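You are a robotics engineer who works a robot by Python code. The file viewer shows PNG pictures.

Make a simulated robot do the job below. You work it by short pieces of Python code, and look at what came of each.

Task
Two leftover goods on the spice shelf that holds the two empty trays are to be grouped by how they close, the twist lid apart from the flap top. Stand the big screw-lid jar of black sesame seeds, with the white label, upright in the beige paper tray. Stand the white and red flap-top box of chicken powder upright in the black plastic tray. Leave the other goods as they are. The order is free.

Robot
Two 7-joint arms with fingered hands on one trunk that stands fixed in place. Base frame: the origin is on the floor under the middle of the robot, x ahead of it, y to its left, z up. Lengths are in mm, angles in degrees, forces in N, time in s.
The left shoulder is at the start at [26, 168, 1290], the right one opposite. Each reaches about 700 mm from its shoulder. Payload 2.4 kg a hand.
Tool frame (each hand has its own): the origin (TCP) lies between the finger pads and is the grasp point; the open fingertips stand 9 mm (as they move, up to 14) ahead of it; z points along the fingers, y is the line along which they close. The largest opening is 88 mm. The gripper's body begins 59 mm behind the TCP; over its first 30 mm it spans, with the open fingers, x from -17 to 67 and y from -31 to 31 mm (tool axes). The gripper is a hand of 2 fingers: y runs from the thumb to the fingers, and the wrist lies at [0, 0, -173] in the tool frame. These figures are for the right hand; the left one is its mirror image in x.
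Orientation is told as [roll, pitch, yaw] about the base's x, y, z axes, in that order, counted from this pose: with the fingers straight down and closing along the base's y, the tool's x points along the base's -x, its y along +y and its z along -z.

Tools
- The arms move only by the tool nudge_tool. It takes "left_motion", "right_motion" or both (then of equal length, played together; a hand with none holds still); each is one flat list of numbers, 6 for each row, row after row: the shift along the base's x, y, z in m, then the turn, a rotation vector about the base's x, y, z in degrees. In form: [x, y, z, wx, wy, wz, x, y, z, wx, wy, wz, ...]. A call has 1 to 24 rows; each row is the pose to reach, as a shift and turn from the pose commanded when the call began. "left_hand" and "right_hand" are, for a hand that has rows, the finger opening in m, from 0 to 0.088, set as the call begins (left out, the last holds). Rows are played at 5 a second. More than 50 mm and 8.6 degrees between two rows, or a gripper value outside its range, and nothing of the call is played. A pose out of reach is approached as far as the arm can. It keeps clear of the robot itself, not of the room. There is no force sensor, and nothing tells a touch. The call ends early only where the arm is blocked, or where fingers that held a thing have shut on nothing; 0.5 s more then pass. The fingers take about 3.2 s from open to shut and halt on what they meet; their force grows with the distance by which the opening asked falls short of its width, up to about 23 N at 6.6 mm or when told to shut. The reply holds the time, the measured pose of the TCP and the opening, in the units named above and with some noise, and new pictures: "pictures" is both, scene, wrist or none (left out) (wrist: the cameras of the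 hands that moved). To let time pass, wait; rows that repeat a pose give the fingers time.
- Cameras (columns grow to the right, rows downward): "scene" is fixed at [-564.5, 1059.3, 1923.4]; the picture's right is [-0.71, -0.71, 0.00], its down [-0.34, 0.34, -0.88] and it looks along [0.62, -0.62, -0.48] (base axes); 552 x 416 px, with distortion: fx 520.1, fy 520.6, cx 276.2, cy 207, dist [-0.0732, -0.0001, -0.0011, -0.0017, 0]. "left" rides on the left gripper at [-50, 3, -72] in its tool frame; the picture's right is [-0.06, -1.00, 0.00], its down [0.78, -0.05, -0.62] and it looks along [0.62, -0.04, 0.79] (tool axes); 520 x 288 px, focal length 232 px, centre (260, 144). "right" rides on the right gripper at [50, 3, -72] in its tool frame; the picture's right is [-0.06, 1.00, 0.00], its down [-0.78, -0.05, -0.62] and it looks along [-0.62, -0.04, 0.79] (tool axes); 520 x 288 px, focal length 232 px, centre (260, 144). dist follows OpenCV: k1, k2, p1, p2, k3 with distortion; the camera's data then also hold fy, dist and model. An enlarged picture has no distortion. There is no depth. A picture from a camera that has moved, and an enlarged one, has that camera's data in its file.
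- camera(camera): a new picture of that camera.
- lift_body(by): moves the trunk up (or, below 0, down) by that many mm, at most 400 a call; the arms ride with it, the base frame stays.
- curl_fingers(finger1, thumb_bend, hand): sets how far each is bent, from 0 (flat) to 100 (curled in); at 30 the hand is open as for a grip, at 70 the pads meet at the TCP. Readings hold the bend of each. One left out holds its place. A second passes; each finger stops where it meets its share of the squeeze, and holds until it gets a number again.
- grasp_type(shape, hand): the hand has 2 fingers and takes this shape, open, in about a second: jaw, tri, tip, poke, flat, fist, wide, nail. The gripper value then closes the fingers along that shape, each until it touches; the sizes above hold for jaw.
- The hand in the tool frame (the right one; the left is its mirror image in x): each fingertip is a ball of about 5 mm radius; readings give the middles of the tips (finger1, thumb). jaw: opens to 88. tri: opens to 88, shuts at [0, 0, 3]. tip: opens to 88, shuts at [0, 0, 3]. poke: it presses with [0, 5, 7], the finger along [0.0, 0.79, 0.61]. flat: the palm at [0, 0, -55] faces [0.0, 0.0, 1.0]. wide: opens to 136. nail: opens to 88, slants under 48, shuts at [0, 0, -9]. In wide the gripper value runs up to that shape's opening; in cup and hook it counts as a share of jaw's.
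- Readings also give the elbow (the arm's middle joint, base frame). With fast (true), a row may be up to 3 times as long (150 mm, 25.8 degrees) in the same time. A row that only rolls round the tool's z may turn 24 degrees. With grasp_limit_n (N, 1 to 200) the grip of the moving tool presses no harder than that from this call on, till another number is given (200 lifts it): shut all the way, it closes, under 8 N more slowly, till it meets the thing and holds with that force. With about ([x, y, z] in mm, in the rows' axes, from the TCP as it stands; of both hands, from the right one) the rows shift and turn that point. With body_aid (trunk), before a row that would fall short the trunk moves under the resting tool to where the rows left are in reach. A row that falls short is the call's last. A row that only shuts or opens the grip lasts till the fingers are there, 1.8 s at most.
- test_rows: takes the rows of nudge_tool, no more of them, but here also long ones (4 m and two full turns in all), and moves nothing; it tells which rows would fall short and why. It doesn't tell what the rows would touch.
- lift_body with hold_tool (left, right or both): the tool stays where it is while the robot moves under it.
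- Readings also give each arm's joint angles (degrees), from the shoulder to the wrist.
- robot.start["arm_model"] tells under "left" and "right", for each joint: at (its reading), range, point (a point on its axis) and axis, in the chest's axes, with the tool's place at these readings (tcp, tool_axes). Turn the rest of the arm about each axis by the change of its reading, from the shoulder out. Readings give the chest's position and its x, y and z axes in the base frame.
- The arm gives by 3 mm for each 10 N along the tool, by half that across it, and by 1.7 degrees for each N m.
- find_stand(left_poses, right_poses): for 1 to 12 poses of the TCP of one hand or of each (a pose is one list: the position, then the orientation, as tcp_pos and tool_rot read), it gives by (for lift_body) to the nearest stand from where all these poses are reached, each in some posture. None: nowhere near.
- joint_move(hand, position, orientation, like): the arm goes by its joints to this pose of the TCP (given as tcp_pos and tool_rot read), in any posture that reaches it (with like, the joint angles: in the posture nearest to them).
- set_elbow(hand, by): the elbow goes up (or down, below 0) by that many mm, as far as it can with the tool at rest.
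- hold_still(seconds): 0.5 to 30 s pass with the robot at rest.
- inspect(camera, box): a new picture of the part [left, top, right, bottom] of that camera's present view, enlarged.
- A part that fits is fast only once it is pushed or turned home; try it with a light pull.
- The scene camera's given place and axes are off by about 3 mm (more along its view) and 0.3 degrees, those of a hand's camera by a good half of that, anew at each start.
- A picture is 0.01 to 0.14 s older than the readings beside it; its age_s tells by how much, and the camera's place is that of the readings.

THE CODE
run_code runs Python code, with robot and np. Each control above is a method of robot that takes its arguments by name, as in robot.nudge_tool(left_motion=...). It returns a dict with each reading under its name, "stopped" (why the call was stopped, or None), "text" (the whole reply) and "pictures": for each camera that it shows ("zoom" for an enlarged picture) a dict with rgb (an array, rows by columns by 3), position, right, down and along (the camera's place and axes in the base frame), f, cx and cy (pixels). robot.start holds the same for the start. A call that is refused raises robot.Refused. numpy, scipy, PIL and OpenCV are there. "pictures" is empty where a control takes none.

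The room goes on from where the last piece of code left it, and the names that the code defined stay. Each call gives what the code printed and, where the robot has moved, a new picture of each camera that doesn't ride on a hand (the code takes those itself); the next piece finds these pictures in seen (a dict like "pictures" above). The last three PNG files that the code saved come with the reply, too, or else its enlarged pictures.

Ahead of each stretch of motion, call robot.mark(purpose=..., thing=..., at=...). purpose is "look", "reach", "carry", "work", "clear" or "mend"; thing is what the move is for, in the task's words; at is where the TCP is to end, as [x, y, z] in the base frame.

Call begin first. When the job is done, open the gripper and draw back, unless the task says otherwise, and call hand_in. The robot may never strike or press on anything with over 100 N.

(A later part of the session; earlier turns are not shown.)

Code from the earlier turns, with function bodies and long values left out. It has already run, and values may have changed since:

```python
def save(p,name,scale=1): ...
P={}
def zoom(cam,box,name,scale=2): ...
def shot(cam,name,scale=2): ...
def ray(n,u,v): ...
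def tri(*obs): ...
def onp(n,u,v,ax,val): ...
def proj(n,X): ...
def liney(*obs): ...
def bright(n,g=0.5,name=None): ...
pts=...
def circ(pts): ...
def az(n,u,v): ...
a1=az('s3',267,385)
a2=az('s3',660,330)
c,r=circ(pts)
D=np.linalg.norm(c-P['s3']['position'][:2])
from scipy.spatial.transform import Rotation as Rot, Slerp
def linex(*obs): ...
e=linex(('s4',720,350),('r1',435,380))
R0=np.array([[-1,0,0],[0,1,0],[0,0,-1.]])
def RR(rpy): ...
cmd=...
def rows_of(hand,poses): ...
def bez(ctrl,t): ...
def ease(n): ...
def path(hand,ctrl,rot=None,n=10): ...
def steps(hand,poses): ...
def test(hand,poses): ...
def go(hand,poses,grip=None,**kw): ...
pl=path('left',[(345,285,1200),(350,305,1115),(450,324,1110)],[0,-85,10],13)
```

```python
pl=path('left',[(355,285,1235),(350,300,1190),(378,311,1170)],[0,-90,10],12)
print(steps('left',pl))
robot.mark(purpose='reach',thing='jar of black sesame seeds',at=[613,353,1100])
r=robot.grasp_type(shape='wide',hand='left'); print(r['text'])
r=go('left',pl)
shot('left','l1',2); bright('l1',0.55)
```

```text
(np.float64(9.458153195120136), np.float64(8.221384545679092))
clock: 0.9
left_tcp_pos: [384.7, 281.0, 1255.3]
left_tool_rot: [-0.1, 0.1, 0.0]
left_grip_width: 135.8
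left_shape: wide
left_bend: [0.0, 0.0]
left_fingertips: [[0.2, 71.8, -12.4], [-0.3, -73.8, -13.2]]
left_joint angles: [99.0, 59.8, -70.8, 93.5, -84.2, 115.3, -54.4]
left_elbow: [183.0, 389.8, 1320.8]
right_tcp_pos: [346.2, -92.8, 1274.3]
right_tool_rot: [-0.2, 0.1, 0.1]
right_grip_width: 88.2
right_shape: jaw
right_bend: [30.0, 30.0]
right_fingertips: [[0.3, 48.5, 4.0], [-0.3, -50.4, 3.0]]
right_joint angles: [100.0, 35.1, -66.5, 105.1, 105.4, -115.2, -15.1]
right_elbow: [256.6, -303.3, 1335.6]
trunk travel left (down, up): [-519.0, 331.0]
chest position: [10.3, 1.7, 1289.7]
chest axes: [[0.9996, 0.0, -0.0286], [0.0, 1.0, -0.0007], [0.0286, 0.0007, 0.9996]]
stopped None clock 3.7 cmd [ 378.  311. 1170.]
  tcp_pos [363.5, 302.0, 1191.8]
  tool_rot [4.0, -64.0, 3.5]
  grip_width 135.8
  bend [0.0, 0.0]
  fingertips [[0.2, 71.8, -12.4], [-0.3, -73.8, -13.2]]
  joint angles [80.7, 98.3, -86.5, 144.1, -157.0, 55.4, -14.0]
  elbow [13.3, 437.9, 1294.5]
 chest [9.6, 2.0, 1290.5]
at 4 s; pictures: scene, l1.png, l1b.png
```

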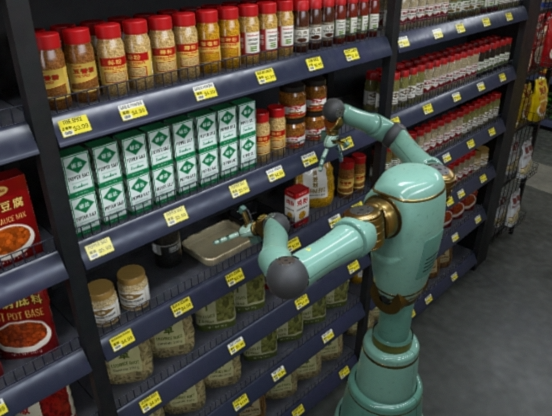

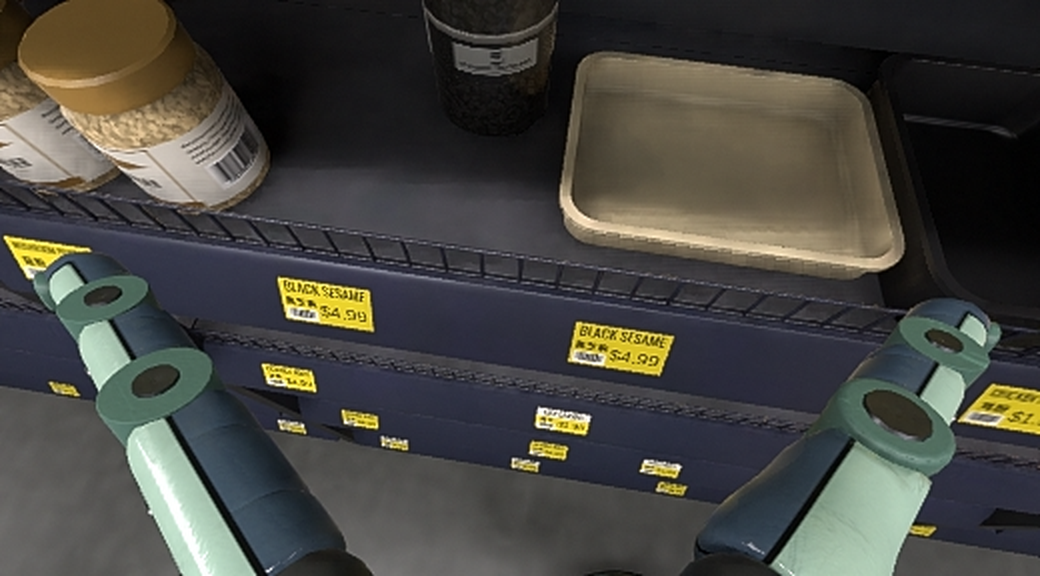

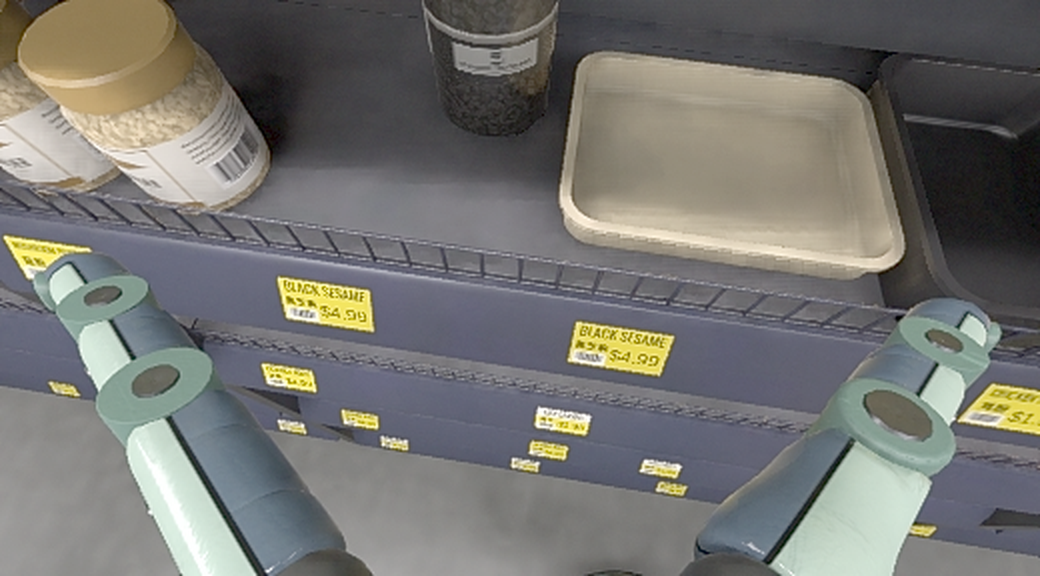

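```python
print(r['text'])
print(robot.test_rows(left_motion=[0,0,0,0,0,0])['text'])
print(robot.test_rows(left_motion=[0.05,0,-0.05,0,0,0])['text'])
for p,q in pl: print(p,q.as_euler('xyz',degrees=True))
pts=np.array([onp('l1',u,v,2,1001)[:2] for u,v in [(443,108),(452,122),(470,131),(495,135),(520,131),(537,121),(546,105)]]);print(pts,circ(pts))
print('label corner',tri(('s3',506,456),('l1',452,41)),tri(('s3',514,527),('l1',456,70)))
```

```text
clock: 3.7
left_tcp_pos: [363.5, 302.0, 1191.8]
left_tool_rot: [4.0, -64.0, 3.5]
left_grip_width: 135.8
left_shape: wide
left_bend: [0.0, 0.0]
left_fingertips: [[0.2, 71.8, -12.4], [-0.3, -73.8, -13.2]]
left_joint angles: [80.7, 98.3, -86.5, 144.1, -157.0, 55.4, -14.0]
left_elbow: [13.3, 437.9, 1294.5]
left hand out of reach, approached as far as the arm can: row 9 (row 9: joint 4 at its end (1 is at the shoulder); short by 5.0 mm and 6.0 degrees)
right_tcp_pos: [345.9, -93.0, 1274.7]
right_tool_rot: [-0.2, 0.1, 0.1]
right_grip_width: 88.2
right_shape: jaw
right_bend: [30.0, 30.0]
right_fingertips: [[0.3, 48.5, 4.0], [-0.3, -50.4, 3.0]]
right_joint angles: [99.9, 35.1, -66.5, 104.9, 105.2, -115.2, -15.3]
right_elbow: [256.6, -303.3, 1335.6]
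left joints allow a turn about the tool's z of: [160.0, -190.0]
trunk travel left (down, up): [-519.0, 331.0]
chest position: [9.6, 2.0, 1290.5]
chest axes: [[0.9996, 0.0, -0.0276], [0.0, 1.0, -0.0008], [0.0276, 0.0008, 0.9996]]
every row is in reach
left fingertips at the last pose, as now bent (base frame): [[343.0, 371.0, 1200.0], [359.0, 227.0, 1196.0]]
left hand would fall short: row 1 (row 1: joint 5 at its end (1 is at the shoulder); short by 24.0 mm and 0.0 degrees; another posture of the arm reaches the last pose; with body_aid the robot looks for a place from which the rows are in reach)
left fingertips at the last pose, as now bent (base frame): [[393.0, 371.0, 1150.0], [409.0, 227.0, 1146.0]]
[ 380.8  281.9 1252.4] [ 0.3 -4.1  0.3]
[ 374.1  283.4 1245.9] [  1.  -12.2   1. ]
[ 368.5  285.3 1238.5] [  1.5 -20.4   1.5]
[ 364.3  287.7 1230.4] [  2.  -28.6   2. ]
[ 361.3  290.3 1221.8] [  2.5 -36.8   2.5]
[ 359.7  293.3 1213. ] [  2.9 -45.    2.9]
[ 359.6  296.4 1204.1] [  3.3 -53.1   3.3]
[ 361.   299.7 1195.3] [  3.7 -61.3   3.7]
[ 363.9  303.1 1187. ] [  4.1 -69.5   4.1]
[ 368.4  306.4 1179.3] [  4.5 -77.7   4.5]
[ 374.5  309.5 1172.8] [  4.8 -85.9   4.8]
[ 378.  311. 1170.] [ 10. -90.   0.]
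[[594.9 393.8]
 [581.7 383.8]
 [575.1 368.3]
 [574.4 348.9]
 [581.7 330.7]
 [594.2 319.2]
 [612.3 314.5]] (array([615.9, 356.8]), np.float64(42.78908175546246))
label corner (array([ 568.5,  372.4, 1078.9]), [1.3, 1.3]) (array([ 568.9,  371.9, 1059.3]), [0.3, 0.3])
at 4 s; pictures: scene
```

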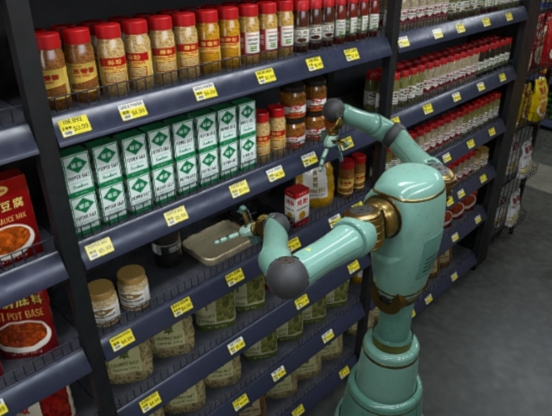

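```python
import warnings; warnings.filterwarnings('ignore')
cmd['left']=(np.array([363.3,301.9,1192.0]),RR([4.0,-64.0,3.5]))
last=r
AM=robot.start['arm_model']
def fk(hand,q,st=None):
    st=st or last
    m=AM[hand]; T=np.eye(4); pts=[]
    for i in range(7):
        p=np.array(m['point'][i]); a=np.array(m['axis'][i]); a=a/np.linalg.norm(a)
        pts.append(T[:3,:3]@p+T[:3,3])
        Rm=Rot.from_rotvec(a*np.radians(q[i]-m['at'][i])).as_matrix()
        Ti=np.eye(4);Ti[:3,:3]=Rm;Ti[:3,3]=p-Rm@p; T=T@Ti
    C=np.array(st['chest axes']).T; c=np.array(st['chest position'])
    return c+C@(T[:3,:3]@np.array(m['tcp'])+T[:3,3]), C@T[:3,:3]@np.array(m['tool_axes']).T, [c+C@p for p in pts]
from scipy.optimize import least_squares
def ik(hand,p,rot,q0,ez=None):
    Rt=rot.as_matrix()@R0
    def f(q):
        x,Rm,pts=fk(hand,q)
        e=list(x-p)+list(Rot.from_matrix(Rm@Rt.T).as_rotvec(degrees=True)*3)+list((q-q0)*0.02)
        if ez is not None: e.append((pts[3][2]-ez)*0.1)
        return e
    s=least_squares(f,np.array(q0,float)); x,Rm,pts=fk(hand,s.x)
    return s.x,pts[3],pts[5],np.linalg.norm(x-p)
q=np.array(r['left_joint angles']); print(fk('left',q)[0])
for end,rot in [((480,331,1120),[0,-90,10]),((480,331,1110),[0,-80,10]),((480,355,1110),[0,-85,0])]:
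    pl=path('left',[(385,310,1145),(420,320,1120),end],rot,8)
    print(end,rot,steps('left',pl)); test('left',pl+[(np.array([613,355,1100]),RR(rot))])
    qq=q
    for p,ro in pl+[(np.array([613,355,1100]),RR(rot))]:
        qq,el,wr,er=ik('left',p,ro,qq); print(p,qq,el,round(er,1))
```

```text
[ 360.  302. 1193.]
(480, 331, 1120) [0, -90, 10] (np.float64(21.30822124519926), np.float64(3.731122214543175))
left hand would fall short: row 2, 3, 4, 5, 6, 7, 8, 9 (row 2: joint 4, 5 at its end (1 is at the shoulder); short by 20.0 mm and 4.0 degrees; another posture of the arm reaches the last pose; with body_aid the robot looks for a place from which the rows are in reach)
left fingertips at the last pose, as now bent (base frame): [[588.0, 423.0, 1100.0], [611.0, 280.0, 1101.0]]
[ 368.   303.6 1182.6] [  79.2   96.7  -89.2  142.3 -164.1   54.2   -9.6] [  21.3  440.7 1291.6] 0.0
[ 379.2  307.4 1164.9] [  76.4   94.1  -93.5  139.  -177.5   52.8   -0.7] [  32.5  440.6 1286.7] 0.0
[ 393.1  311.5 1149.3] [  73.7   90.7  -96.4  134.4 -189.1   52.4    7.7] [  47.3  439.6 1280.1] 0.0
[ 409.8  316.  1136.8] [  71.4   86.7  -98.   128.9 -198.5   52.8   15.2] [  64.2  437.3 1272.1] 0.0
[ 428.6  320.5 1128. ] [  69.5   82.5  -98.5  122.8 -205.9   53.3   21.5] [  81.6  433.4 1263.4] 0.0
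[ 448.8  324.9 1122.6] [  68.1   78.2  -98.4  116.3 -211.8   53.7   27. ] [  98.7  428.1 1254.4] 0.0
[ 469.5  329.  1120.3] [  67.1   74.1  -97.9  109.6 -216.9   54.1   31.9] [ 115.2  421.5 1245.6] 0.0
[ 480.  331. 1120.] [  66.7   72.   -97.5  106.1 -219.2   54.2   34.3] [ 123.3  417.7 1241.4] 0.0
[ 613  355 1100] [  69.6   45.7  -95.7   56.3 -229.1   33.5   53. ] [ 217.8  343.4 1210.5] 0.0
(480, 331, 1110) [0, -80, 10] (np.float64(21.74377409143879), np.float64(2.3222686265644645))
left hand would fall short: row 2, 3, 4, 5, 6, 7, 8, 9 (row 2: joint 4, 5 at its end (1 is at the shoulder); short by 16.0 mm and 2.0 degrees; another posture of the arm reaches the last pose; with body_aid the robot looks for a place from which the rows are in reach)
left fingertips at the last pose, as now bent (base frame): [[588.0, 423.0, 1102.0], [612.0, 280.0, 1103.0]]
[ 368.1  303.6 1182.4] [  79.4   96.6  -88.8  142.2 -162.5   54.4  -10.5] [  21.8  440.7 1291.7] 0.0
[ 379.5  307.5 1164.3] [  76.9   94.   -92.4  138.8 -172.7   52.8   -3.7] [  33.2  440.6 1287.1] 0.0
[ 393.6  311.7 1148.3] [  74.7   90.7  -94.8  134.4 -181.4   51.7    2.7] [  47.4  439.7 1281.3] 0.0
[ 410.3  316.1 1135.1] [  72.7   87.1  -96.1  129.2 -188.4   51.     8.3] [  63.2  437.6 1274.5] 0.0
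[ 428.9  320.6 1124.8] [  71.2   83.2  -96.6  123.5 -193.9   50.3   13.2] [  79.4  434.3 1267.1] 0.0
[ 448.8  324.9 1117.3] [  70.    79.4  -96.5  117.6 -198.4   49.5   17.5] [  95.6  429.7 1259.4] 0.0
[ 469.5  329.  1112. ] [  69.    75.4  -96.1  111.3 -202.2   48.6   21.4] [ 111.4  423.8 1251.7] 0.0
[ 480.  331. 1110.] [  68.6   73.5  -95.7  108.1 -204.    48.    23.2] [ 119.2  420.4 1247.9] 0.0
[ 613  355 1100] [  71.8   48.4  -92.4   61.1 -206.2   25.3   29.3] [ 213.2  353.1 1222.1] 0.0
(480, 355, 1110) [0, -85, 0] (np.float64(22.807596670623447), np.float64(3.1817911209009098))
left hand would fall short: row 2, 3, 4, 5, 6, 7, 8, 9 (row 2: joint 4, 5 at its end (1 is at the shoulder); short by 18.0 mm and 3.0 degrees; another posture of the arm reaches the last pose; with body_aid the robot looks for a place from which the rows are in reach)
left fingertips at the last pose, as now bent (base frame): [[600.0, 426.0, 1101.0], [598.0, 281.0, 1102.0]]
[ 368.3  303.7 1181.9] [  79.3   97.   -89.1  141.9 -163.2   53.   -10.4] [  19.9  440.7 1292. ] 0.0
[ 380.4  308.  1163.1] [  76.8   95.   -93.4  137.9 -175.2   48.7   -2.8] [  28.3  440.7 1287.9] 0.0
[ 395.3  313.6 1146.8] [  74.7   92.3  -96.4  132.6 -186.4   45.2    5.3] [  40.3  440.2 1282.7] 0.0
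[ 412.5  320.6 1133.6] [  72.7   89.1  -98.   126.3 -196.6   42.2   13.8] [  53.9  438.9 1276.7] 0.0
[ 431.3  329.1 1123.7] [  70.9   85.8  -98.5  119.4 -206.2   39.6   22.5] [  67.9  436.6 1270.1] 0.0
[ 450.7  338.8 1116.7] [  69.1   82.4  -98.   112.1 -215.8   37.2   31.7] [  81.8  433.4 1263.1] 0.0
[ 470.2  349.4 1111.8] [  67.4   79.   -97.1  104.2 -225.7   35.3   41.6] [  95.6  429.1 1255.3] 0.0
[ 480.  355. 1110.] [  66.5   77.2  -96.5  100.1 -230.9   34.6   46.9] [ 102.6  426.5 1251.2] 0.0
[ 613  355 1100] [  71.2   48.4  -95.7   54.4 -250.4   20.6   73.2] [ 212.   353.1 1218.9] 0.0
at 4 s; pictures: scene
```

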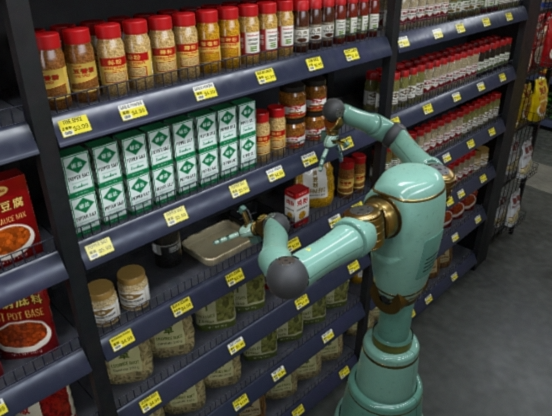

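```python
def iks(hand,p,rot,q0,sw):
    # sw: swivel, 0 = elbow straight down, 90 = out sideways
    Rt=rot.as_matrix()@R0; sg=1 if hand=='left' else -1
    def f(q):
        x,Rm,pts=fk(hand,q)
        return list(x-p)+list(Rot.from_matrix(Rm@Rt.T).as_rotvec(degrees=True)*3)+list((q-q0)*0.002)+[swv(pts,sg)-sw]
    s=least_squares(f,np.array(q0,float)); x,Rm,pts=fk(hand,s.x)
    return s.x,pts[3],np.linalg.norm(x-p)
def swv(pts,sg):
    S,E,W=pts[1],pts[3],pts[5]; a=(W-S)/np.linalg.norm(W-S)
    d=np.array([0,0,-1.]); d-=a*(d@a); d/=np.linalg.norm(d); o=np.cross(a,d)*sg
    return np.degrees(np.arctan2((E-S)@o,(E-S)@d))
print(swv(fk('left',q)[2],1))
qq=q; QS={}
for sw in [80,65,50,40,30,20,10]:
    qq,el,er=iks('left',cmd['left'][0],cmd['left'][1],qq,sw); print(sw,qq,el,round(er,1)); QS[sw]=qq
for sw in [40,30,20,10]:
    qq=QS[sw]; print('swivel',sw)
    for p,ro in [((390,340,1170),[0,-88,0]),((480,355,1110),[0,-85,0]),((613,355,1100),[0,-85,0]),((613,355,1145),[0,-85,0]),((585,275,1145),[0,-85,-10]),((560,195,1145),[0,-85,-20]),((560,195,1102),[0,-85,-20]),((430,242,1114),[0,-85,-20])]:
        qq,el,er=iks('left',np.array(p),RR(ro),qq,sw); print(p,qq,el,round(er,1))
```

```text
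94.22457373672812
80 [ 145.9  104.2 -145.3  143.4 -152.6   61.5  -28.5] [  13.9  434.9 1235.5] 0.0
65 [ 165.   116.4 -157.2  143.4 -150.    68.5  -42.7] [  18.2  415.8 1176.8] 0.0
50 [ 174.4  129.2 -159.2  143.4 -149.3   75.9  -55.9] [  30.7  384.5 1124.9] 0.0
40 [ 179.2  137.8 -158.6  143.4 -149.8   80.9  -64.5] [  43.3  357.9 1095.9] 0.0
30 [ 183.5  146.3 -157.3  143.4 -151.1   85.7  -73. ] [  58.7  327.7 1072.3] 0.0
20 [ 187.7  154.7 -155.4  143.4 -153.    90.3  -81.6] [  76.5  294.7 1054.9] 0.0
10 [ 192.   163.  -152.9  143.4 -155.7   94.5  -90.4] [  96.2  260.  1044.3] 0.0
swivel 40
(390, 340, 1170) [ 165.7  147.2 -152.5  127.1 -139.8   31.3  -88.1] [ -10.8  326.  1071.5] 0.0
(480, 355, 1110) [ 184.   143.6 -170.8  100.1 -139.3   21.2  -93.6] [  62.2  332.8 1076.7] 0.0
(613, 355, 1100) [ 221.6  146.5 -198.    54.4  -97.9    8.9 -135.5] [ 193.9  310.9 1131.3] 0.0
(613, 355, 1145) [ 222.8  143.8 -197.2   62.4 -126.9   14.9 -104.1] [ 192.5  322.  1140.3] 0.0
(585, 275, 1145) [ 213.9  144.8 -195.7   80.3 -132.6   20.5  -97.7] [ 168.7  318.6 1114.5] 0.0
(560, 195, 1145) [ 210.4  146.9 -198.9   91.  -133.1   23.7  -96.6] [ 160.3  309.1 1100.6] 0.0
(560, 195, 1102) [ 207.6  148.9 -199.8   85.3 -124.7   17.2 -108.4] [ 152.8  300.7 1089.7] 0.0
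(430, 242, 1114) [ 174.7  146.8 -171.6  116.7 -118.    27.4 -114.2] [  26.1  320.3 1064.6] 0.0
swivel 30
(390, 340, 1170) [ 170.5  154.8 -149.8  127.1 -133.9   37.7 -100. ] [   3.4  296.6 1051.4] 0.0
(480, 355, 1110) [ 185.8  150.8 -165.1  100.1 -132.6   26.7 -107.6] [  69.8  306.8 1060.4] 0.0
(613, 355, 1100) [ 220.4  150.8 -188.4   54.4 -102.5   13.6 -139.7] [ 196.3  297.2 1122.5] 0.0
(613, 355, 1145) [ 221.5  148.7 -187.8   62.4 -125.    19.2 -114.9] [ 196.2  306.3 1129.7] 0.0
(585, 275, 1145) [ 212.4  150.9 -187.1   80.3 -129.7   25.6 -108.9] [ 171.4  297.4 1100.5] 0.0
(560, 195, 1145) [ 208.4  153.5 -190.6   91.  -130.    29.2 -107.6] [ 160.4  284.8 1084.9] 0.0
(560, 195, 1102) [ 205.6  155.2 -191.2   85.3 -121.3   23.1 -119.5] [ 151.5  277.6 1075.5] 0.0
(430, 242, 1114) [ 176.4  154.8 -166.8  116.7 -116.2   35.3 -121.9] [  31.   289.5 1046.8] 0.0
swivel 20
(390, 340, 1170) [ 175.4  162.1 -146.5  127.1 -130.6   44.5 -109.4] [  21.6  266.3 1036.6] 0.0
(480, 355, 1110) [ 188.3  157.9 -159.4  100.1 -129.5   32.7 -118.1] [  80.7  279.6 1048.4] 0.0
(613, 355, 1100) [ 220.1  155.2 -179.3   54.4 -107.    18.2 -144.1] [ 200.2  282.6 1116. ] 0.0
(613, 355, 1145) [ 221.2  153.6 -178.9   62.4 -125.6   23.6 -123.4] [ 201.3  289.3 1121.8] 0.0
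(585, 275, 1145) [ 212.1  157.1 -179.1   80.3 -129.2   30.7 -117.9] [ 175.9  274.5 1090.3] 0.0
(560, 195, 1145) [ 207.5  160.4 -183.    91.  -129.2   34.9 -116.5] [ 162.4  258.4 1073.4] 0.0
(560, 195, 1102) [ 204.7  161.6 -183.3   85.3 -121.    29.1 -127.7] [ 152.3  252.5 1065.1] 0.0
(430, 242, 1114) [ 178.8  162.7 -161.9  116.7 -116.2   43.2 -128. ] [  39.9  257.2 1033.7] 0.0
swivel 10
(390, 340, 1170) [ 180.5  169.2 -142.7  127.1 -129.1   51.6 -117.4] [  43.2  236.  1027.6] 0.0
(480, 355, 1110) [ 191.4  164.6 -153.7  100.1 -128.7   38.9 -126.7] [  94.5  252.2 1041. ] 0.0
(613, 355, 1100) [ 220.5  159.6 -170.5   54.4 -111.6   22.7 -148.6] [ 205.3  267.5 1112.1] 0.0
(613, 355, 1145) [ 221.7  158.6 -170.5   62.4 -127.4   27.9 -130.8] [ 207.6  271.7 1117. ] 0.0
(585, 275, 1145) [ 212.6  163.3 -171.4   80.3 -130.1   35.9 -125.7] [ 182.2  250.6 1084. ] 0.0
(560, 195, 1145) [ 207.6  167.2 -175.7   91.  -129.9   40.6 -124.2] [ 166.2  230.6 1066.3] 0.0
(560, 195, 1102) [ 204.8  168.2 -175.8   85.3 -122.3   35.1 -134.7] [ 155.3  226.3 1058.7] 0.0
(430, 242, 1114) [ 181.8  170.4 -156.9  116.7 -117.3   51.  -133.4] [  52.3  224.4 1025.7] 0.0
at 4 s; pictures: none, as the robot has not moved
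```

```python
from matplotlib.path import Path as MP
```

```text
Traceback (most recent call last):
  File "code12", line 2, in <module>
    from matplotlib.path import Path as MP
ModuleNotFoundError: No module named 'matplotlib'
at 4 s; pictures: none, as the robot has not moved
```

```python
def segd(p,a,b):
    a=np.array(a,float);b=np.array(b,float); t=np.clip((p-a)@(b-a)/((b-a)@(b-a)),0,1); return np.linalg.norm(p-a-t*(b-a))
SEG=[]
for z0 in (1000,1288.5,1577):
    SEG+=[((410,z0-58),(444,z0+2)),((410,z0-60),(425,z0-62)),((425,z0-62),(455,z0-30)),((455,z0),(455,z0+35)),((444,z0),(760,z0)),((455,z0-30),(760,z0-30))]
def clear(hand,q,wide=True):
    x,Rm,pts=fk(hand,q); s=-1 if hand=='left' else 1; w=73 if wide else 49
    B=[('tip',x+Rm@[0,w,-10 if wide else 3],8),('tip',x+Rm@[0,-w,-10 if wide else 3],8),('palm',x+Rm@[0,0,-75],31),('cam',x+Rm@[s*50,0,-74],23),('neck',x+Rm@[0,0,-120],28),('wrist',pts[5],36)]
    B+=[('fore',pts[5]*(1-t)+pts[3]*t,42) for t in (0.25,0.5,0.75,1)]
    return min((round(min(segd(c[[0,2]],a,b) for a,b in SEG)-r_,1),n) for n,c,r_ in B)
def sim(hand,q0,q1,verbose=False):
    X=[];cl=[]
    for t in np.linspace(0,1,21):
        qq=q0*(1-t)+q1*t; x,Rm,pts=fk(hand,qq); X.append(x); cl.append(clear(hand,qq))
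        if verbose: print(round(t,2),x,Rm[:,2]*10,pts[3],cl[-1])
    X=np.array(X); return min(cl),round(np.linalg.norm(np.diff(X,axis=0),axis=1).sum()),X.min(0),X.max(0)
for p,ro in [((390,340,1170),[0,-90,0]),((385,355,1165),[0,-90,0]),((400,355,1140),[0,-88,0])]:
  for sw in (55,45,35):
    for seed in ([-14,33,27,127,-140,31,-88],[-14,33,27,127,40,-31,92]):
        qq,el,er=iks('left',np.array(p),RR(ro),np.array(seed,float),sw)
        print(p,sw,qq,sim('left',q,qq))
```

```text
(390, 340, 1170) 55 [ -21.8   43.9   23.9  126.5 -160.    21.   -60.4] ((np.float64(-0.5), 'tip'), 327, array([ 360. ,  173.6, 1170. ]), array([ 426.5,  340. , 1218.1]))
(390, 340, 1170) 55 [-21.8  43.9  23.9 126.5  20.  -21.1 119.6] ((np.float64(-5.7), 'tip'), 595, array([ 334.1,   83.5, 1162.5]), array([ 408.7,  340. , 1282.1]))
(390, 340, 1170) 45 [ -17.1   36.    25.9  126.5 -144.8   25.4  -81.1] ((np.float64(-5.8), 'tip'), 368, array([ 360.,  156., 1170.]), array([ 428.3,  340. , 1228.9]))
(390, 340, 1170) 45 [-17.1  36.   25.9 126.5  35.2 -25.4  98.9] ((np.float64(-7.2), 'tip'), 658, array([ 330.8,   70.6, 1167.6]), array([ 414.2,  340. , 1313.5]))
(390, 340, 1170) 35 [ -12.4   28.4   28.5  126.5 -135.6   31.3  -96.1] ((np.float64(-8.0), 'tip'), 405, array([ 360. ,  142.7, 1170. ]), array([ 430.5,  340. , 1244.6]))
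(390, 340, 1170) 35 [-12.4  28.4  28.5 126.5  44.4 -31.3  84. ] ((np.float64(-3.3), 'tip'), 716, array([ 329.3,   60.4, 1170. ]), array([ 419.3,  340. , 1346.1]))
(385, 355, 1165) 55 [ -23.5   42.8   26.9  124.3 -150.4   18.4  -69.8] ((np.float64(2.2), 'tip'), 346, array([ 360. ,  172.4, 1165. ]), array([ 427.8,  355. , 1215.3]))
(385, 355, 1165) 55 [-23.5  42.8  26.9 124.4  29.6 -18.4 110.2] ((np.float64(-7.9), 'tip'), 610, array([ 334.3,   85.7, 1161.1]), array([ 409.9,  355. , 1282.3]))
(385, 355, 1165) 45 [ -18.4   35.2   28.9  124.3 -135.6   24.   -90.1] ((np.float64(-3.0), 'tip'), 384, array([ 360. ,  156.3, 1165. ]), array([ 429.7,  355. , 1227. ]))
(385, 355, 1165) 45 [-18.4  35.2  28.9 124.4  44.4 -24.   90. ] ((np.float64(-4.3), 'tip'), 673, array([ 332.2,   72.9, 1165. ]), array([ 416.3,  355. , 1315.9]))
(385, 355, 1165) 35 [ -13.3   27.8   31.5  124.3 -127.9   30.8 -103.3] ((np.float64(-7.6), 'tip'), 418, array([ 360.,  145., 1165.]), array([ 432.3,  355. , 1243.8]))
(385, 355, 1165) 35 [-13.3  27.8  31.5 124.4  52.  -30.8  76.7] ((np.float64(-7.5), 'tip'), 729, array([ 332.3,   64.3, 1165. ]), array([ 421.7,  355. , 1348.4]))
(400, 355, 1140) 55 [ -20.    43.1   21.4  119.4 -152.9   17.1  -69.4] ((np.float64(6.2), 'tip'), 338, array([ 360. ,  181.1, 1140. ]), array([ 440.1,  355. , 1205.7]))
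(400, 355, 1140) 55 [-20.   43.1  21.4 119.5  27.1 -17.1 110.6] ((np.float64(-7.6), 'tip'), 596, array([ 343.9,   92.3, 1140. ]), array([ 424.7,  355. , 1265.9]))
(400, 355, 1140) 45 [ -15.8   35.4   24.3  119.4 -136.9   22.3  -91.1] ((np.float64(0.7), 'tip'), 377, array([ 360. ,  163.6, 1140. ]), array([ 442.5,  355. , 1215.9]))
(400, 355, 1140) 45 [-15.8  35.4  24.3 119.5  43.1 -22.3  88.9] ((np.float64(-6.6), 'tip'), 663, array([ 341.8,   78.8, 1140. ]), array([ 431.6,  355. , 1301.3]))
(400, 355, 1140) 35 [ -11.5   27.9   27.6  119.4 -128.8   28.9 -105.2] ((np.float64(-5.3), 'tip'), 412, array([ 360. ,  151.2, 1140. ]), array([ 445.6,  355. , 1232.3]))
(400, 355, 1140) 35 [-11.5  27.9  27.6 119.5  51.2 -28.9  74.8] ((np.float64(-4.0), 'tip'), 722, array([ 342.,   69., 1140.]), array([ 437.5,  355. , 1334.4]))
at 4 s; pictures: none, as the robot has not moved
```

```python
from scipy.interpolate import PchipInterpolator
def via(hand,wps,step=25,astep=6,n=None):
    p0,r0=cmd[hand]
    Pn=np.array([p0]+[np.array(w[0],float) for w in wps]); V=np.array([[0,0,0]]+[(((w[1] if isinstance(w[1],Rot) else RR(w[1])))*r0.inv()).as_rotvec(degrees=True) for w in wps])
    d=np.maximum(np.linalg.norm(np.diff(Pn,axis=0),axis=1)/step,np.linalg.norm(np.diff(V,axis=0),axis=1)/astep)
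    s=np.r_[0,np.cumsum(d)]; n=n or int(np.ceil(s[-1]))+1
    f=PchipInterpolator(s,np.c_[Pn,V])
    return [(f(u*s[-1])[:3],Rot.from_rotvec(f(u*s[-1])[3:],degrees=True)*r0) for u in ease(n)]
def tt(hand,poses): return robot.test_rows(**{hand+'_motion':rows_of(hand,poses)})['text'].split('\n')[0]
def tail(dz,pit,y0,y1): return [(np.array(p)+[0,0,dz],RR(ro)) for p,ro in [((613,355,1100),[0,pit,y0]),((613,355,1145),[0,pit,y0]),((560,195,1145),[0,pit,y1]),((560,195,1102),[0,pit,y1]),((430,195-130*np.tan(np.radians(y1)),1120),[0,pit,y1])]]
for dz in (0,60,100):
  for name,wps in [('a',[((410,305,1135+dz*0.7),[0,-66,0]),((490,355,1115+dz),[0,-80,0])]),
                 ('b',[((410,270,1135+dz*0.7),[0,-66,0]),((490,355,1115+dz),[0,-80,0])]),
                 ('c',[((400,240,1150+dz*0.6),[0,-66,-5]),((490,355,1115+dz),[0,-80,0])]),
                 ('d',[((420,305,1110+dz*0.7),[0,-58,5]),((490,355,1110+dz),[0,-80,0])])]:
    pl=via('left',wps); print(dz,name,len(pl),tt('left',pl+tail(dz,-80,0,-20)))
```

```text
0 a 8 left hand would fall short: row 3, 4, 5, 6, 7, 8, 9, 10, 11, 12, 13 (row 3: joint 3, 5 at its end (1 is at the shoulder); short by 12.0 mm and 1.0 degrees; another posture of the arm reaches the last pose; with body_aid the robot looks for a place from which the rows are in reach)
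0 b 9 left hand would fall short: row 2, 3, 4, 5, 6, 7, 8, 9, 10, 11, 12, 13, 14 (row 2: joint 5 at its end (1 is at the shoulder); short by 9.0 mm and 1.0 degrees; another posture of the arm reaches the last pose; with body_aid the robot looks for a place from which the rows are in reach)
0 c 11 left hand would fall short: row 3 (row 3: joint 4, 5 at its end (1 is at the shoulder); short by 12.0 mm and 2.0 degrees; another posture of the arm reaches the last pose; with body_aid the robot looks for a place from which the rows are in reach)
0 d 9 every row is in reach
60 a 7 every row is in reach
60 b 9 every row is in reach
60 c 10 every row is in reach
60 d 8 every row is in reach
100 a 7 every row is in reach
100 b 9 every row is in reach
100 c 10 every row is in reach
100 d 8 every row is in reach
at 4 s; pictures: scene
```

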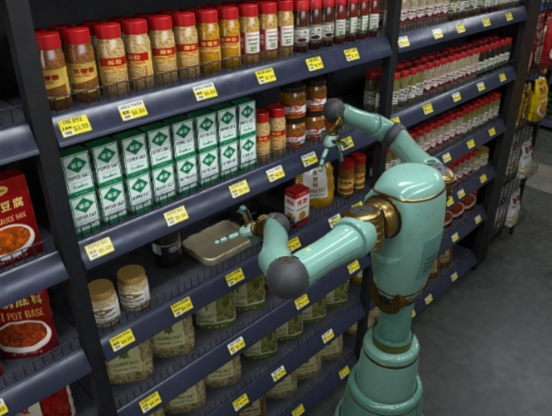

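```python
for dz in (90,120):
  for pit in (-85,-90):
    for y0 in (0,-8):
        wps=[((420,318,1107+dz),[0,-70,0]),((490,355-123*np.tan(np.radians(y0)),1108+dz),[0,pit,y0])]
        pl=via('left',wps); print(dz,pit,y0,len(pl),tt('left',pl+tail(dz,pit,y0,-20)))
```

```text
90 -85 0 7 left hand would fall short: row 4, 5, 6, 7, 8, 9, 10 (row 4: joint 5 at its end (1 is at the shoulder); short by 7.0 mm and 1.0 degrees; another posture of the arm reaches the last pose; with body_aid the robot looks for a place from which the rows are in reach)
90 -85 -8 7 left hand would fall short: row 4, 5, 6, 7, 8, 9, 10 (row 4: joint 5 at its end (1 is at the shoulder); short by 6.0 mm and 1.0 degrees; another posture of the arm reaches the last pose; with body_aid the robot looks for a place from which the rows are in reach)
90 -90 0 7 left hand would fall short: row 4, 5, 6, 7, 8, 9, 10, 11, 12 (row 4: joint 5 at its end (1 is at the shoulder); short by 12.0 mm and 2.0 degrees; another posture of the arm reaches the last pose; with body_aid the robot looks for a place from which the rows are in reach)
90 -90 -8 7 left hand would fall short: row 4, 5, 6, 7, 8, 9, 10, 11, 12 (row 4: joint 5 at its end (1 is at the shoulder); short by 11.0 mm and 2.0 degrees; another posture of the arm reaches the last pose; with body_aid the robot looks for a place from which the rows are in reach)
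120 -85 0 7 every row is in reach
120 -85 -8 8 every row is in reach
120 -90 0 8 every row is in reach
120 -90 -8 8 left hand would fall short: row 6, 7, 8, 9 (row 6: joint 5 at its end (1 is at the shoulder); short by 11.0 mm and 3.0 degrees; another posture of the arm reaches the last pose; with body_aid the robot looks for a place from which the rows are in reach)
at 4 s; pictures: scene
```

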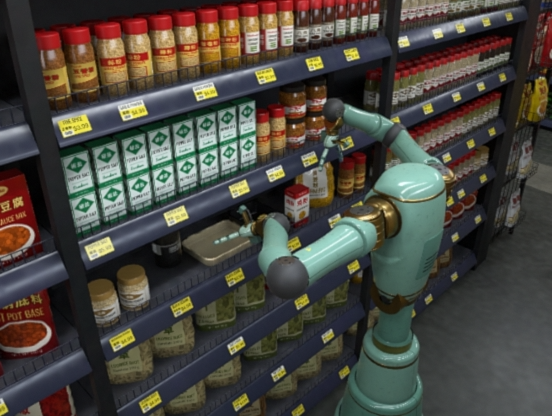

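```python
robot.mark(purpose='reach',thing='jar of black sesame seeds',at=[613,355,1100])
r=robot.lift_body(by=-125); print(r['text']); last=r
shot('right','r3',2); bright('r3',0.55)
```

```text
clock: 6.0
left_tcp_pos: [368.9, 302.2, 1054.0]
left_tool_rot: [4.1, -61.6, 3.5]
left_grip_width: 135.8
left_shape: wide
left_bend: [0.0, 0.0]
left_fingertips: [[0.2, 71.8, -12.4], [-0.3, -73.8, -13.2]]
left_joint angles: [78.4, 98.7, -83.3, 144.3, -155.9, 55.4, -14.1]
left_elbow: [25.8, 438.5, 1167.2]
right_tcp_pos: [344.5, -93.0, 1149.7]
right_tool_rot: [-0.2, 0.1, 0.1]
right_grip_width: 88.2
right_shape: jaw
right_bend: [30.0, 30.0]
right_fingertips: [[0.3, 48.5, 4.0], [-0.3, -50.4, 3.0]]
right_joint angles: [103.0, 35.8, -66.0, 107.4, 107.2, -115.2, -13.0]
right_elbow: [265.3, -303.9, 1213.6]
trunk travel left (down, up): [-394.0, 456.0]
chest position: [18.9, 1.6, 1162.9]
chest axes: [[0.9976, -0.0001, -0.0691], [0.0, 1.0, -0.0008], [0.0691, 0.0008, 0.9976]]
at 6 s; pictures: scene, r3.png, r3b.png
```

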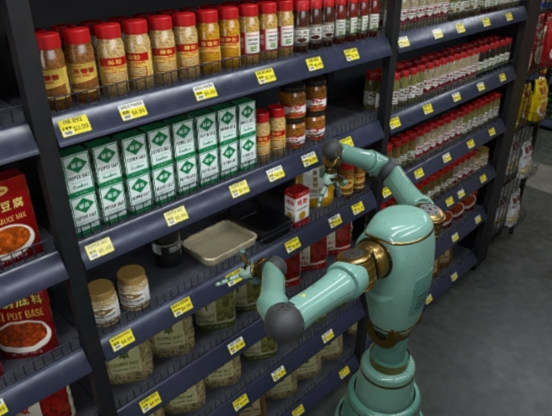

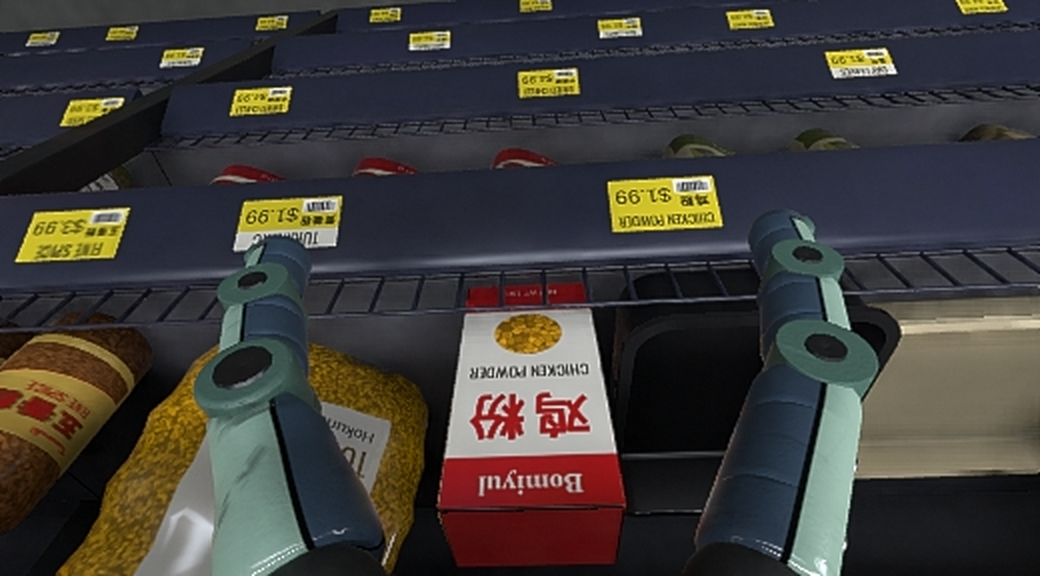

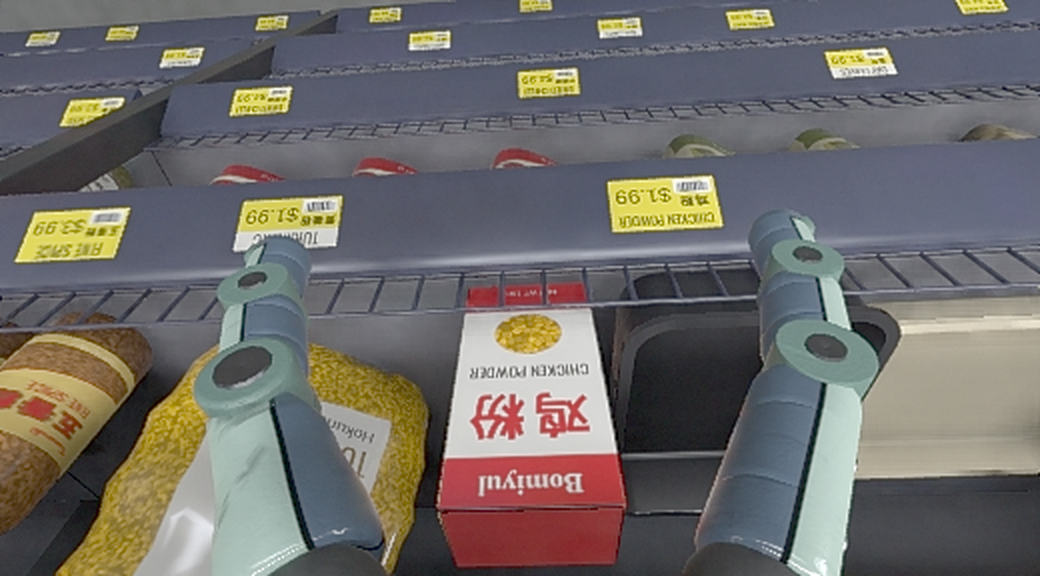

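```python
cmd['left']=(np.array([368.9,302.2,1054.0]),RR([4.1,-61.6,3.5]))
cmd['right']=(np.array([344.5,-93.0,1149.7]),RR([0,0,0]))
print(robot.test_rows(left_motion=[0]*6,right_motion=[0]*6)['text'])
p,ro=cmd['left']; print(p+ro.apply(R0@[0.2,71.8,-12.4]),p+ro.apply(R0@[-0.3,-73.8,-13.2]))
for end,pit in [((475,353,1110),-88),((475,353,1135),-90),((475,353,1135),-96),((475,353,1125),-100)]:
    pl=via('left',[((420,328,1100),[0,-75,3]),(end,[0,pit,0])],step=20)
    print(end,pit,len(pl),tt('left',pl+[(np.array([550,355,1105]),RR([0,-88,0]))]+tail(0,-88,0,-20)))
zoom('scene',[175,170,325,283],'s6');bright('s6',0.5)
zoom('scene',[310,130,400,198],'s7');bright('s7',0.5)
```

```text
every row is in reach
left fingertips at the last pose, as now bent (base frame): [[350.0, 372.0, 1061.0], [366.0, 228.0, 1057.0]]
right fingertips at the last pose, as now bent (base frame): [[344.0, -46.0, 1146.0], [344.0, -145.0, 1147.0]]
[ 349.1  371.9 1062.1] [ 366.7  227.4 1058. ]
(475, 353, 1110) -88 8 left hand would fall short: row 6, 7, 8, 9, 10, 11, 12, 13, 14 (row 6: joint 3, 5 at its end (1 is at the shoulder); short by 10.0 mm and 2.0 degrees; another posture of the arm reaches the last pose; with body_aid the robot looks for a place from which the rows are in reach)
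(475, 353, 1135) -90 9 left hand would fall short: row 7, 8, 9, 10, 11, 12, 13, 14, 15 (row 7: joint 3, 5 at its end (1 is at the shoulder); short by 15.0 mm and 4.0 degrees; another posture of the arm reaches the last pose; with body_aid the robot looks for a place from which the rows are in reach)
(475, 353, 1135) -96 9 left hand would fall short: row 6, 7, 8, 9, 10, 11, 12, 13, 14, 15 (row 6: joint 3, 5 at its end (1 is at the shoulder); short by 5.0 mm and 1.0 degrees; another posture of the arm reaches the last pose; with body_aid the robot looks for a place from which the rows are in reach)
(475, 353, 1125) -100 9 left hand would fall short: row 6, 7, 8, 9, 10, 11, 12, 13, 14, 15 (row 6: joint 3, 5 at its end (1 is at the shoulder); short by 13.0 mm and 5.0 degrees; another posture of the arm reaches the last pose; with body_aid the robot looks for a place from which the rows are in reach)
at 6 s; pictures: scene, s6b.png, s7.png, s7b.png
```

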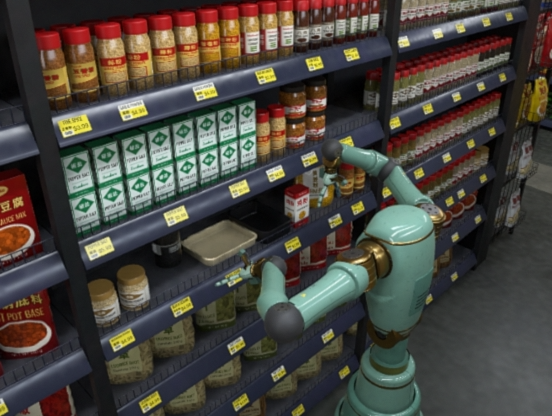

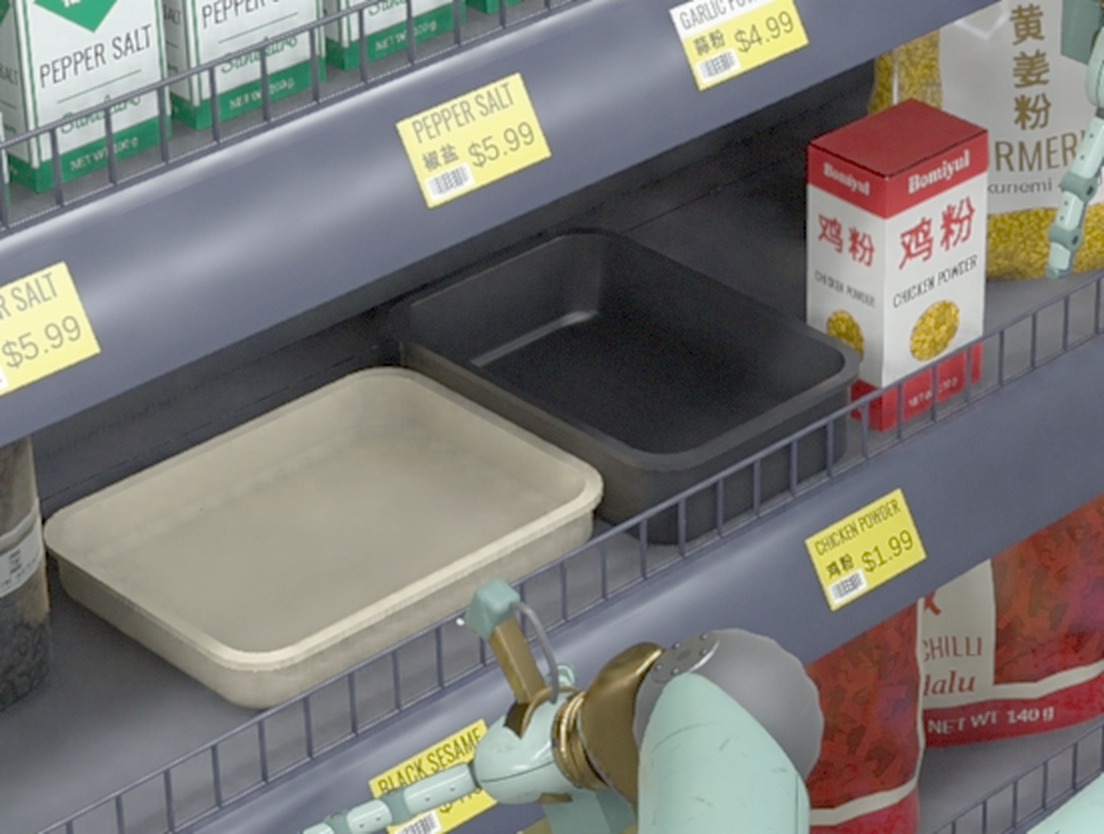

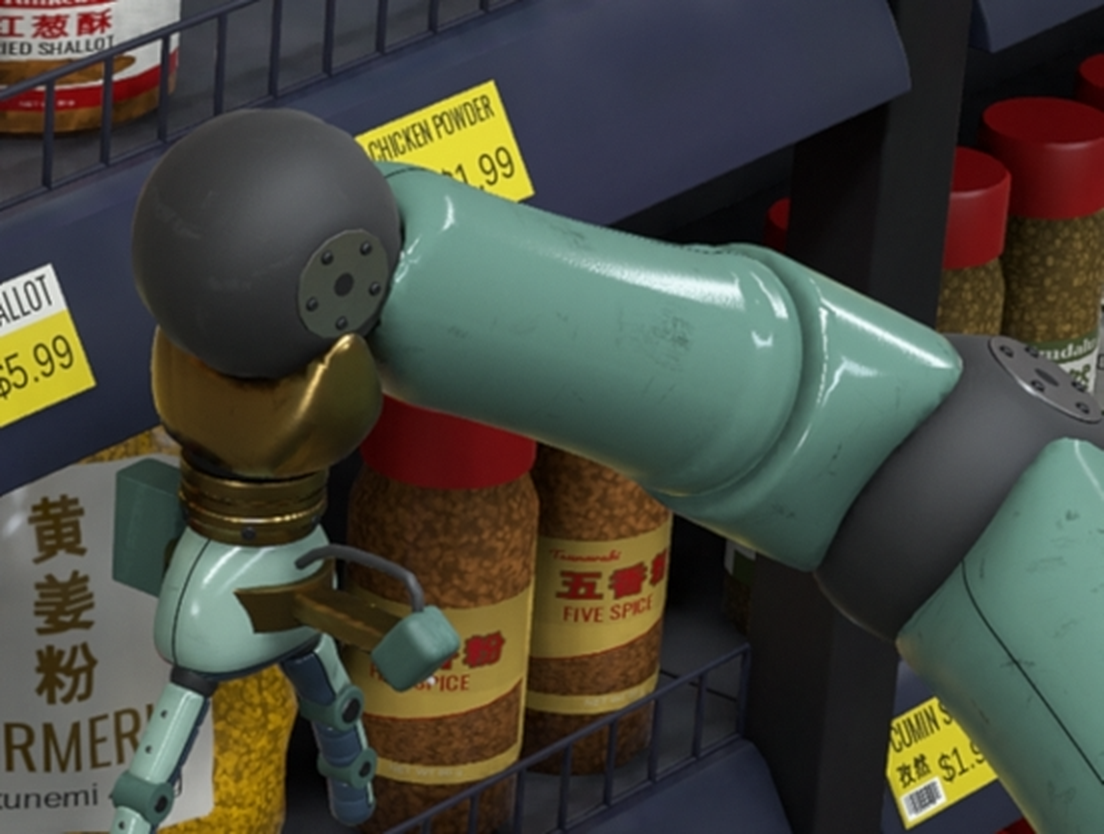

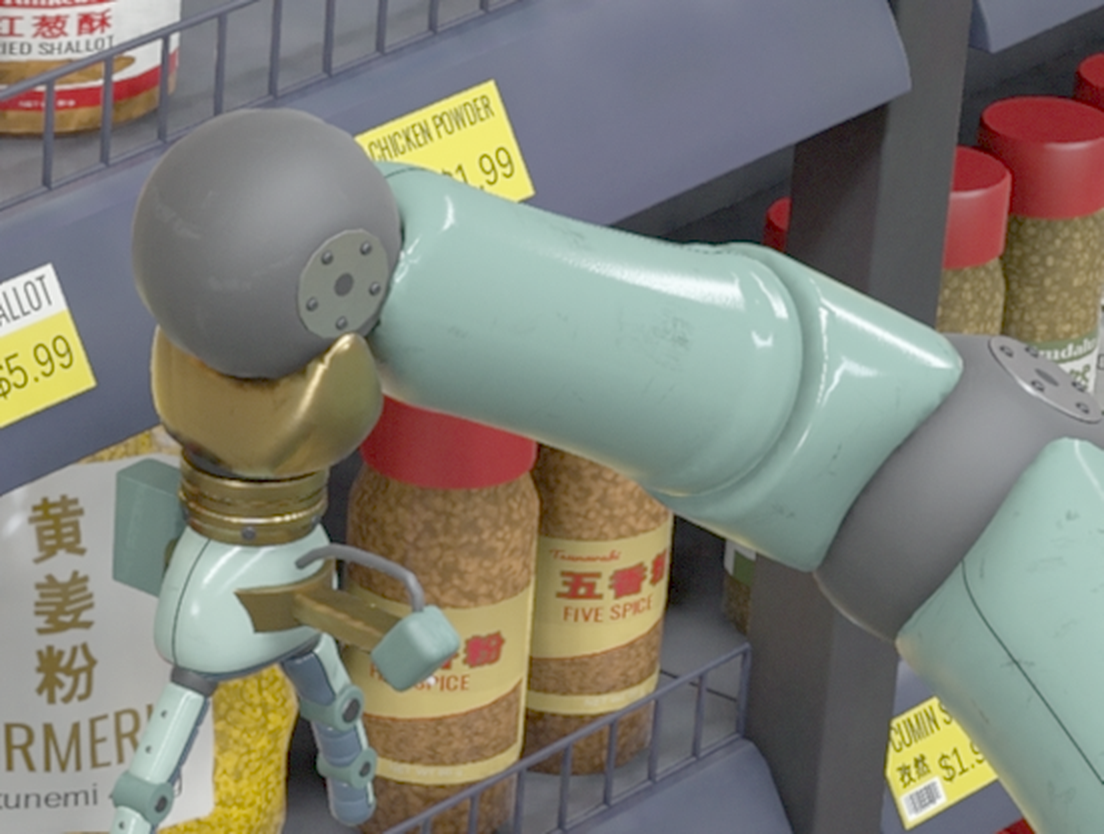

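```python
for mid,mp in [((440,325,1095),-66),((440,325,1095),-70),((430,310,1095),-68)]:
  for end,pit,yw in [((510,353,1110),-80,0),((510,353,1110),-87,0),((510,345,1110),-87,5),((510,353,1130),-88,0)]:
    pl=via('left',[(mid,[0,mp,5]),(end,[0,pit,yw])],step=20)
    print(mid,mp,end,pit,yw,len(pl),tt('left',pl+[(np.array([550,355,1105]),RR([0,-87,yw]))]+tail(0,-87,yw,-20))[:130])
for uv in [(400,305),(560,230),(620,235),(740,295),(858,355),(770,425),(665,472),(520,402)]: print(uv,onp('s6',*uv,2,1051))
for uv in [(380,366),(500,416),(603,485),(450,585)]: print(uv,onp('s6',*uv,2,1032))
print(liney(('s6',770,425),('r1',720,94)),liney(('s6',770,425),('r3',720,312)))
```

```text
(440, 325, 1095) -66 (510, 353, 1110) -80 0 10 every row is in reach
(440, 325, 1095) -66 (510, 353, 1110) -87 0 10 every row is in reach
(440, 325, 1095) -66 (510, 345, 1110) -87 5 9 every row is in reach
(440, 325, 1095) -66 (510, 353, 1130) -88 0 10 every row is in reach
(440, 325, 1095) -70 (510, 353, 1110) -80 0 10 every row is in reach
(440, 325, 1095) -70 (510, 353, 1110) -87 0 10 every row is in reach
(440, 325, 1095) -70 (510, 345, 1110) -87 5 9 every row is in reach
(440, 325, 1095) -70 (510, 353, 1130) -88 0 10 every row is in reach
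(430, 310, 1095) -68 (510, 353, 1110) -80 0 10 every row is in reach
(430, 310, 1095) -68 (510, 353, 1110) -87 0 10 every row is in reach
(430, 310, 1095) -68 (510, 345, 1110) -87 5 10 every row is in reach
(430, 310, 1095) -68 (510, 353, 1130) -88 0 10 every row is in reach
(400, 305) [ 647.4   72.1 1051. ]
(560, 230) [ 649.1  -31.  1051. ]
(620, 235) [ 624.8  -48.  1051. ]
(740, 295) [ 541.6  -46.8 1051. ]
(858, 355) [ 463.7  -45.1 1051. ]
(770, 425) [ 448.8   27.3 1051. ]
(665, 472) [ 453.3   87.5 1051. ]
(520, 402) [ 541.9   92.  1051. ]
(380, 366) [ 636.2   94.9 1032. ]
(500, 416) [ 563.2   85.7 1032. ]
(603, 485) [ 487.    93.1 1032. ]
(450, 585) [ 474.8  193.2 1032. ]
[ 451.  1049.1] [ 445.5 1053.8]
at 6 s; pictures: scene
```

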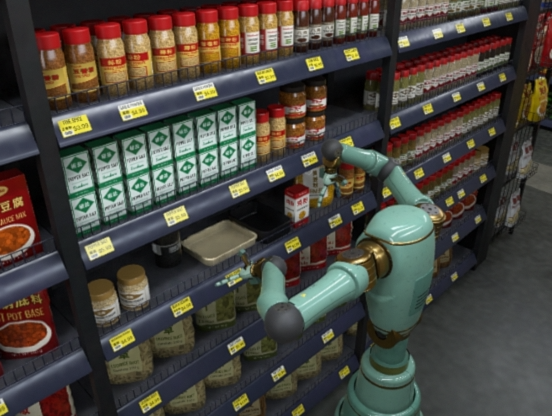

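```python
pl=via('left',[((440,325,1095),[0,-68,5]),((510,354,1118),[0,-87,0])],step=20)
t=tt('left',pl+[(np.array([550,355,1105]),RR([0,-87,0]))]+tail(0,-87,0,-20)); print(t,steps('left',pl))
assert t.startswith('every')
robot.mark(purpose='reach',thing='jar of black sesame seeds',at=[613,355,1105])
r=go('left',pl); last=r
print([l for l in r['text'].split('\n') if 'reach' in l or 'allow' in l])
shot('left','l2',2); bright('l2',0.55)
```

```text
every row is in reach (np.float64(18.506272416853818), np.float64(5.564282856007374))
stopped None clock 9.9 cmd [ 510.  354. 1118.]
  tcp_pos [510.8, 354.5, 1117.5]
  tool_rot [-3.5, -86.8, 3.5]
  grip_width 135.8
  bend [0.0, 0.0]
  fingertips [[0.2, 71.8, -12.4], [-0.3, -73.8, -13.2]]
  joint angles [23.2, 67.5, -10.8, 107.4, -158.2, 27.6, -41.8]
  elbow [98.0, 413.0, 1071.1]
 chest [20.0, 1.2, 1164.6]
["left joints allow a turn about the tool's z of: [140.0, -330.0]"]
at 10 s; pictures: scene, l2.png, l2b.png
```

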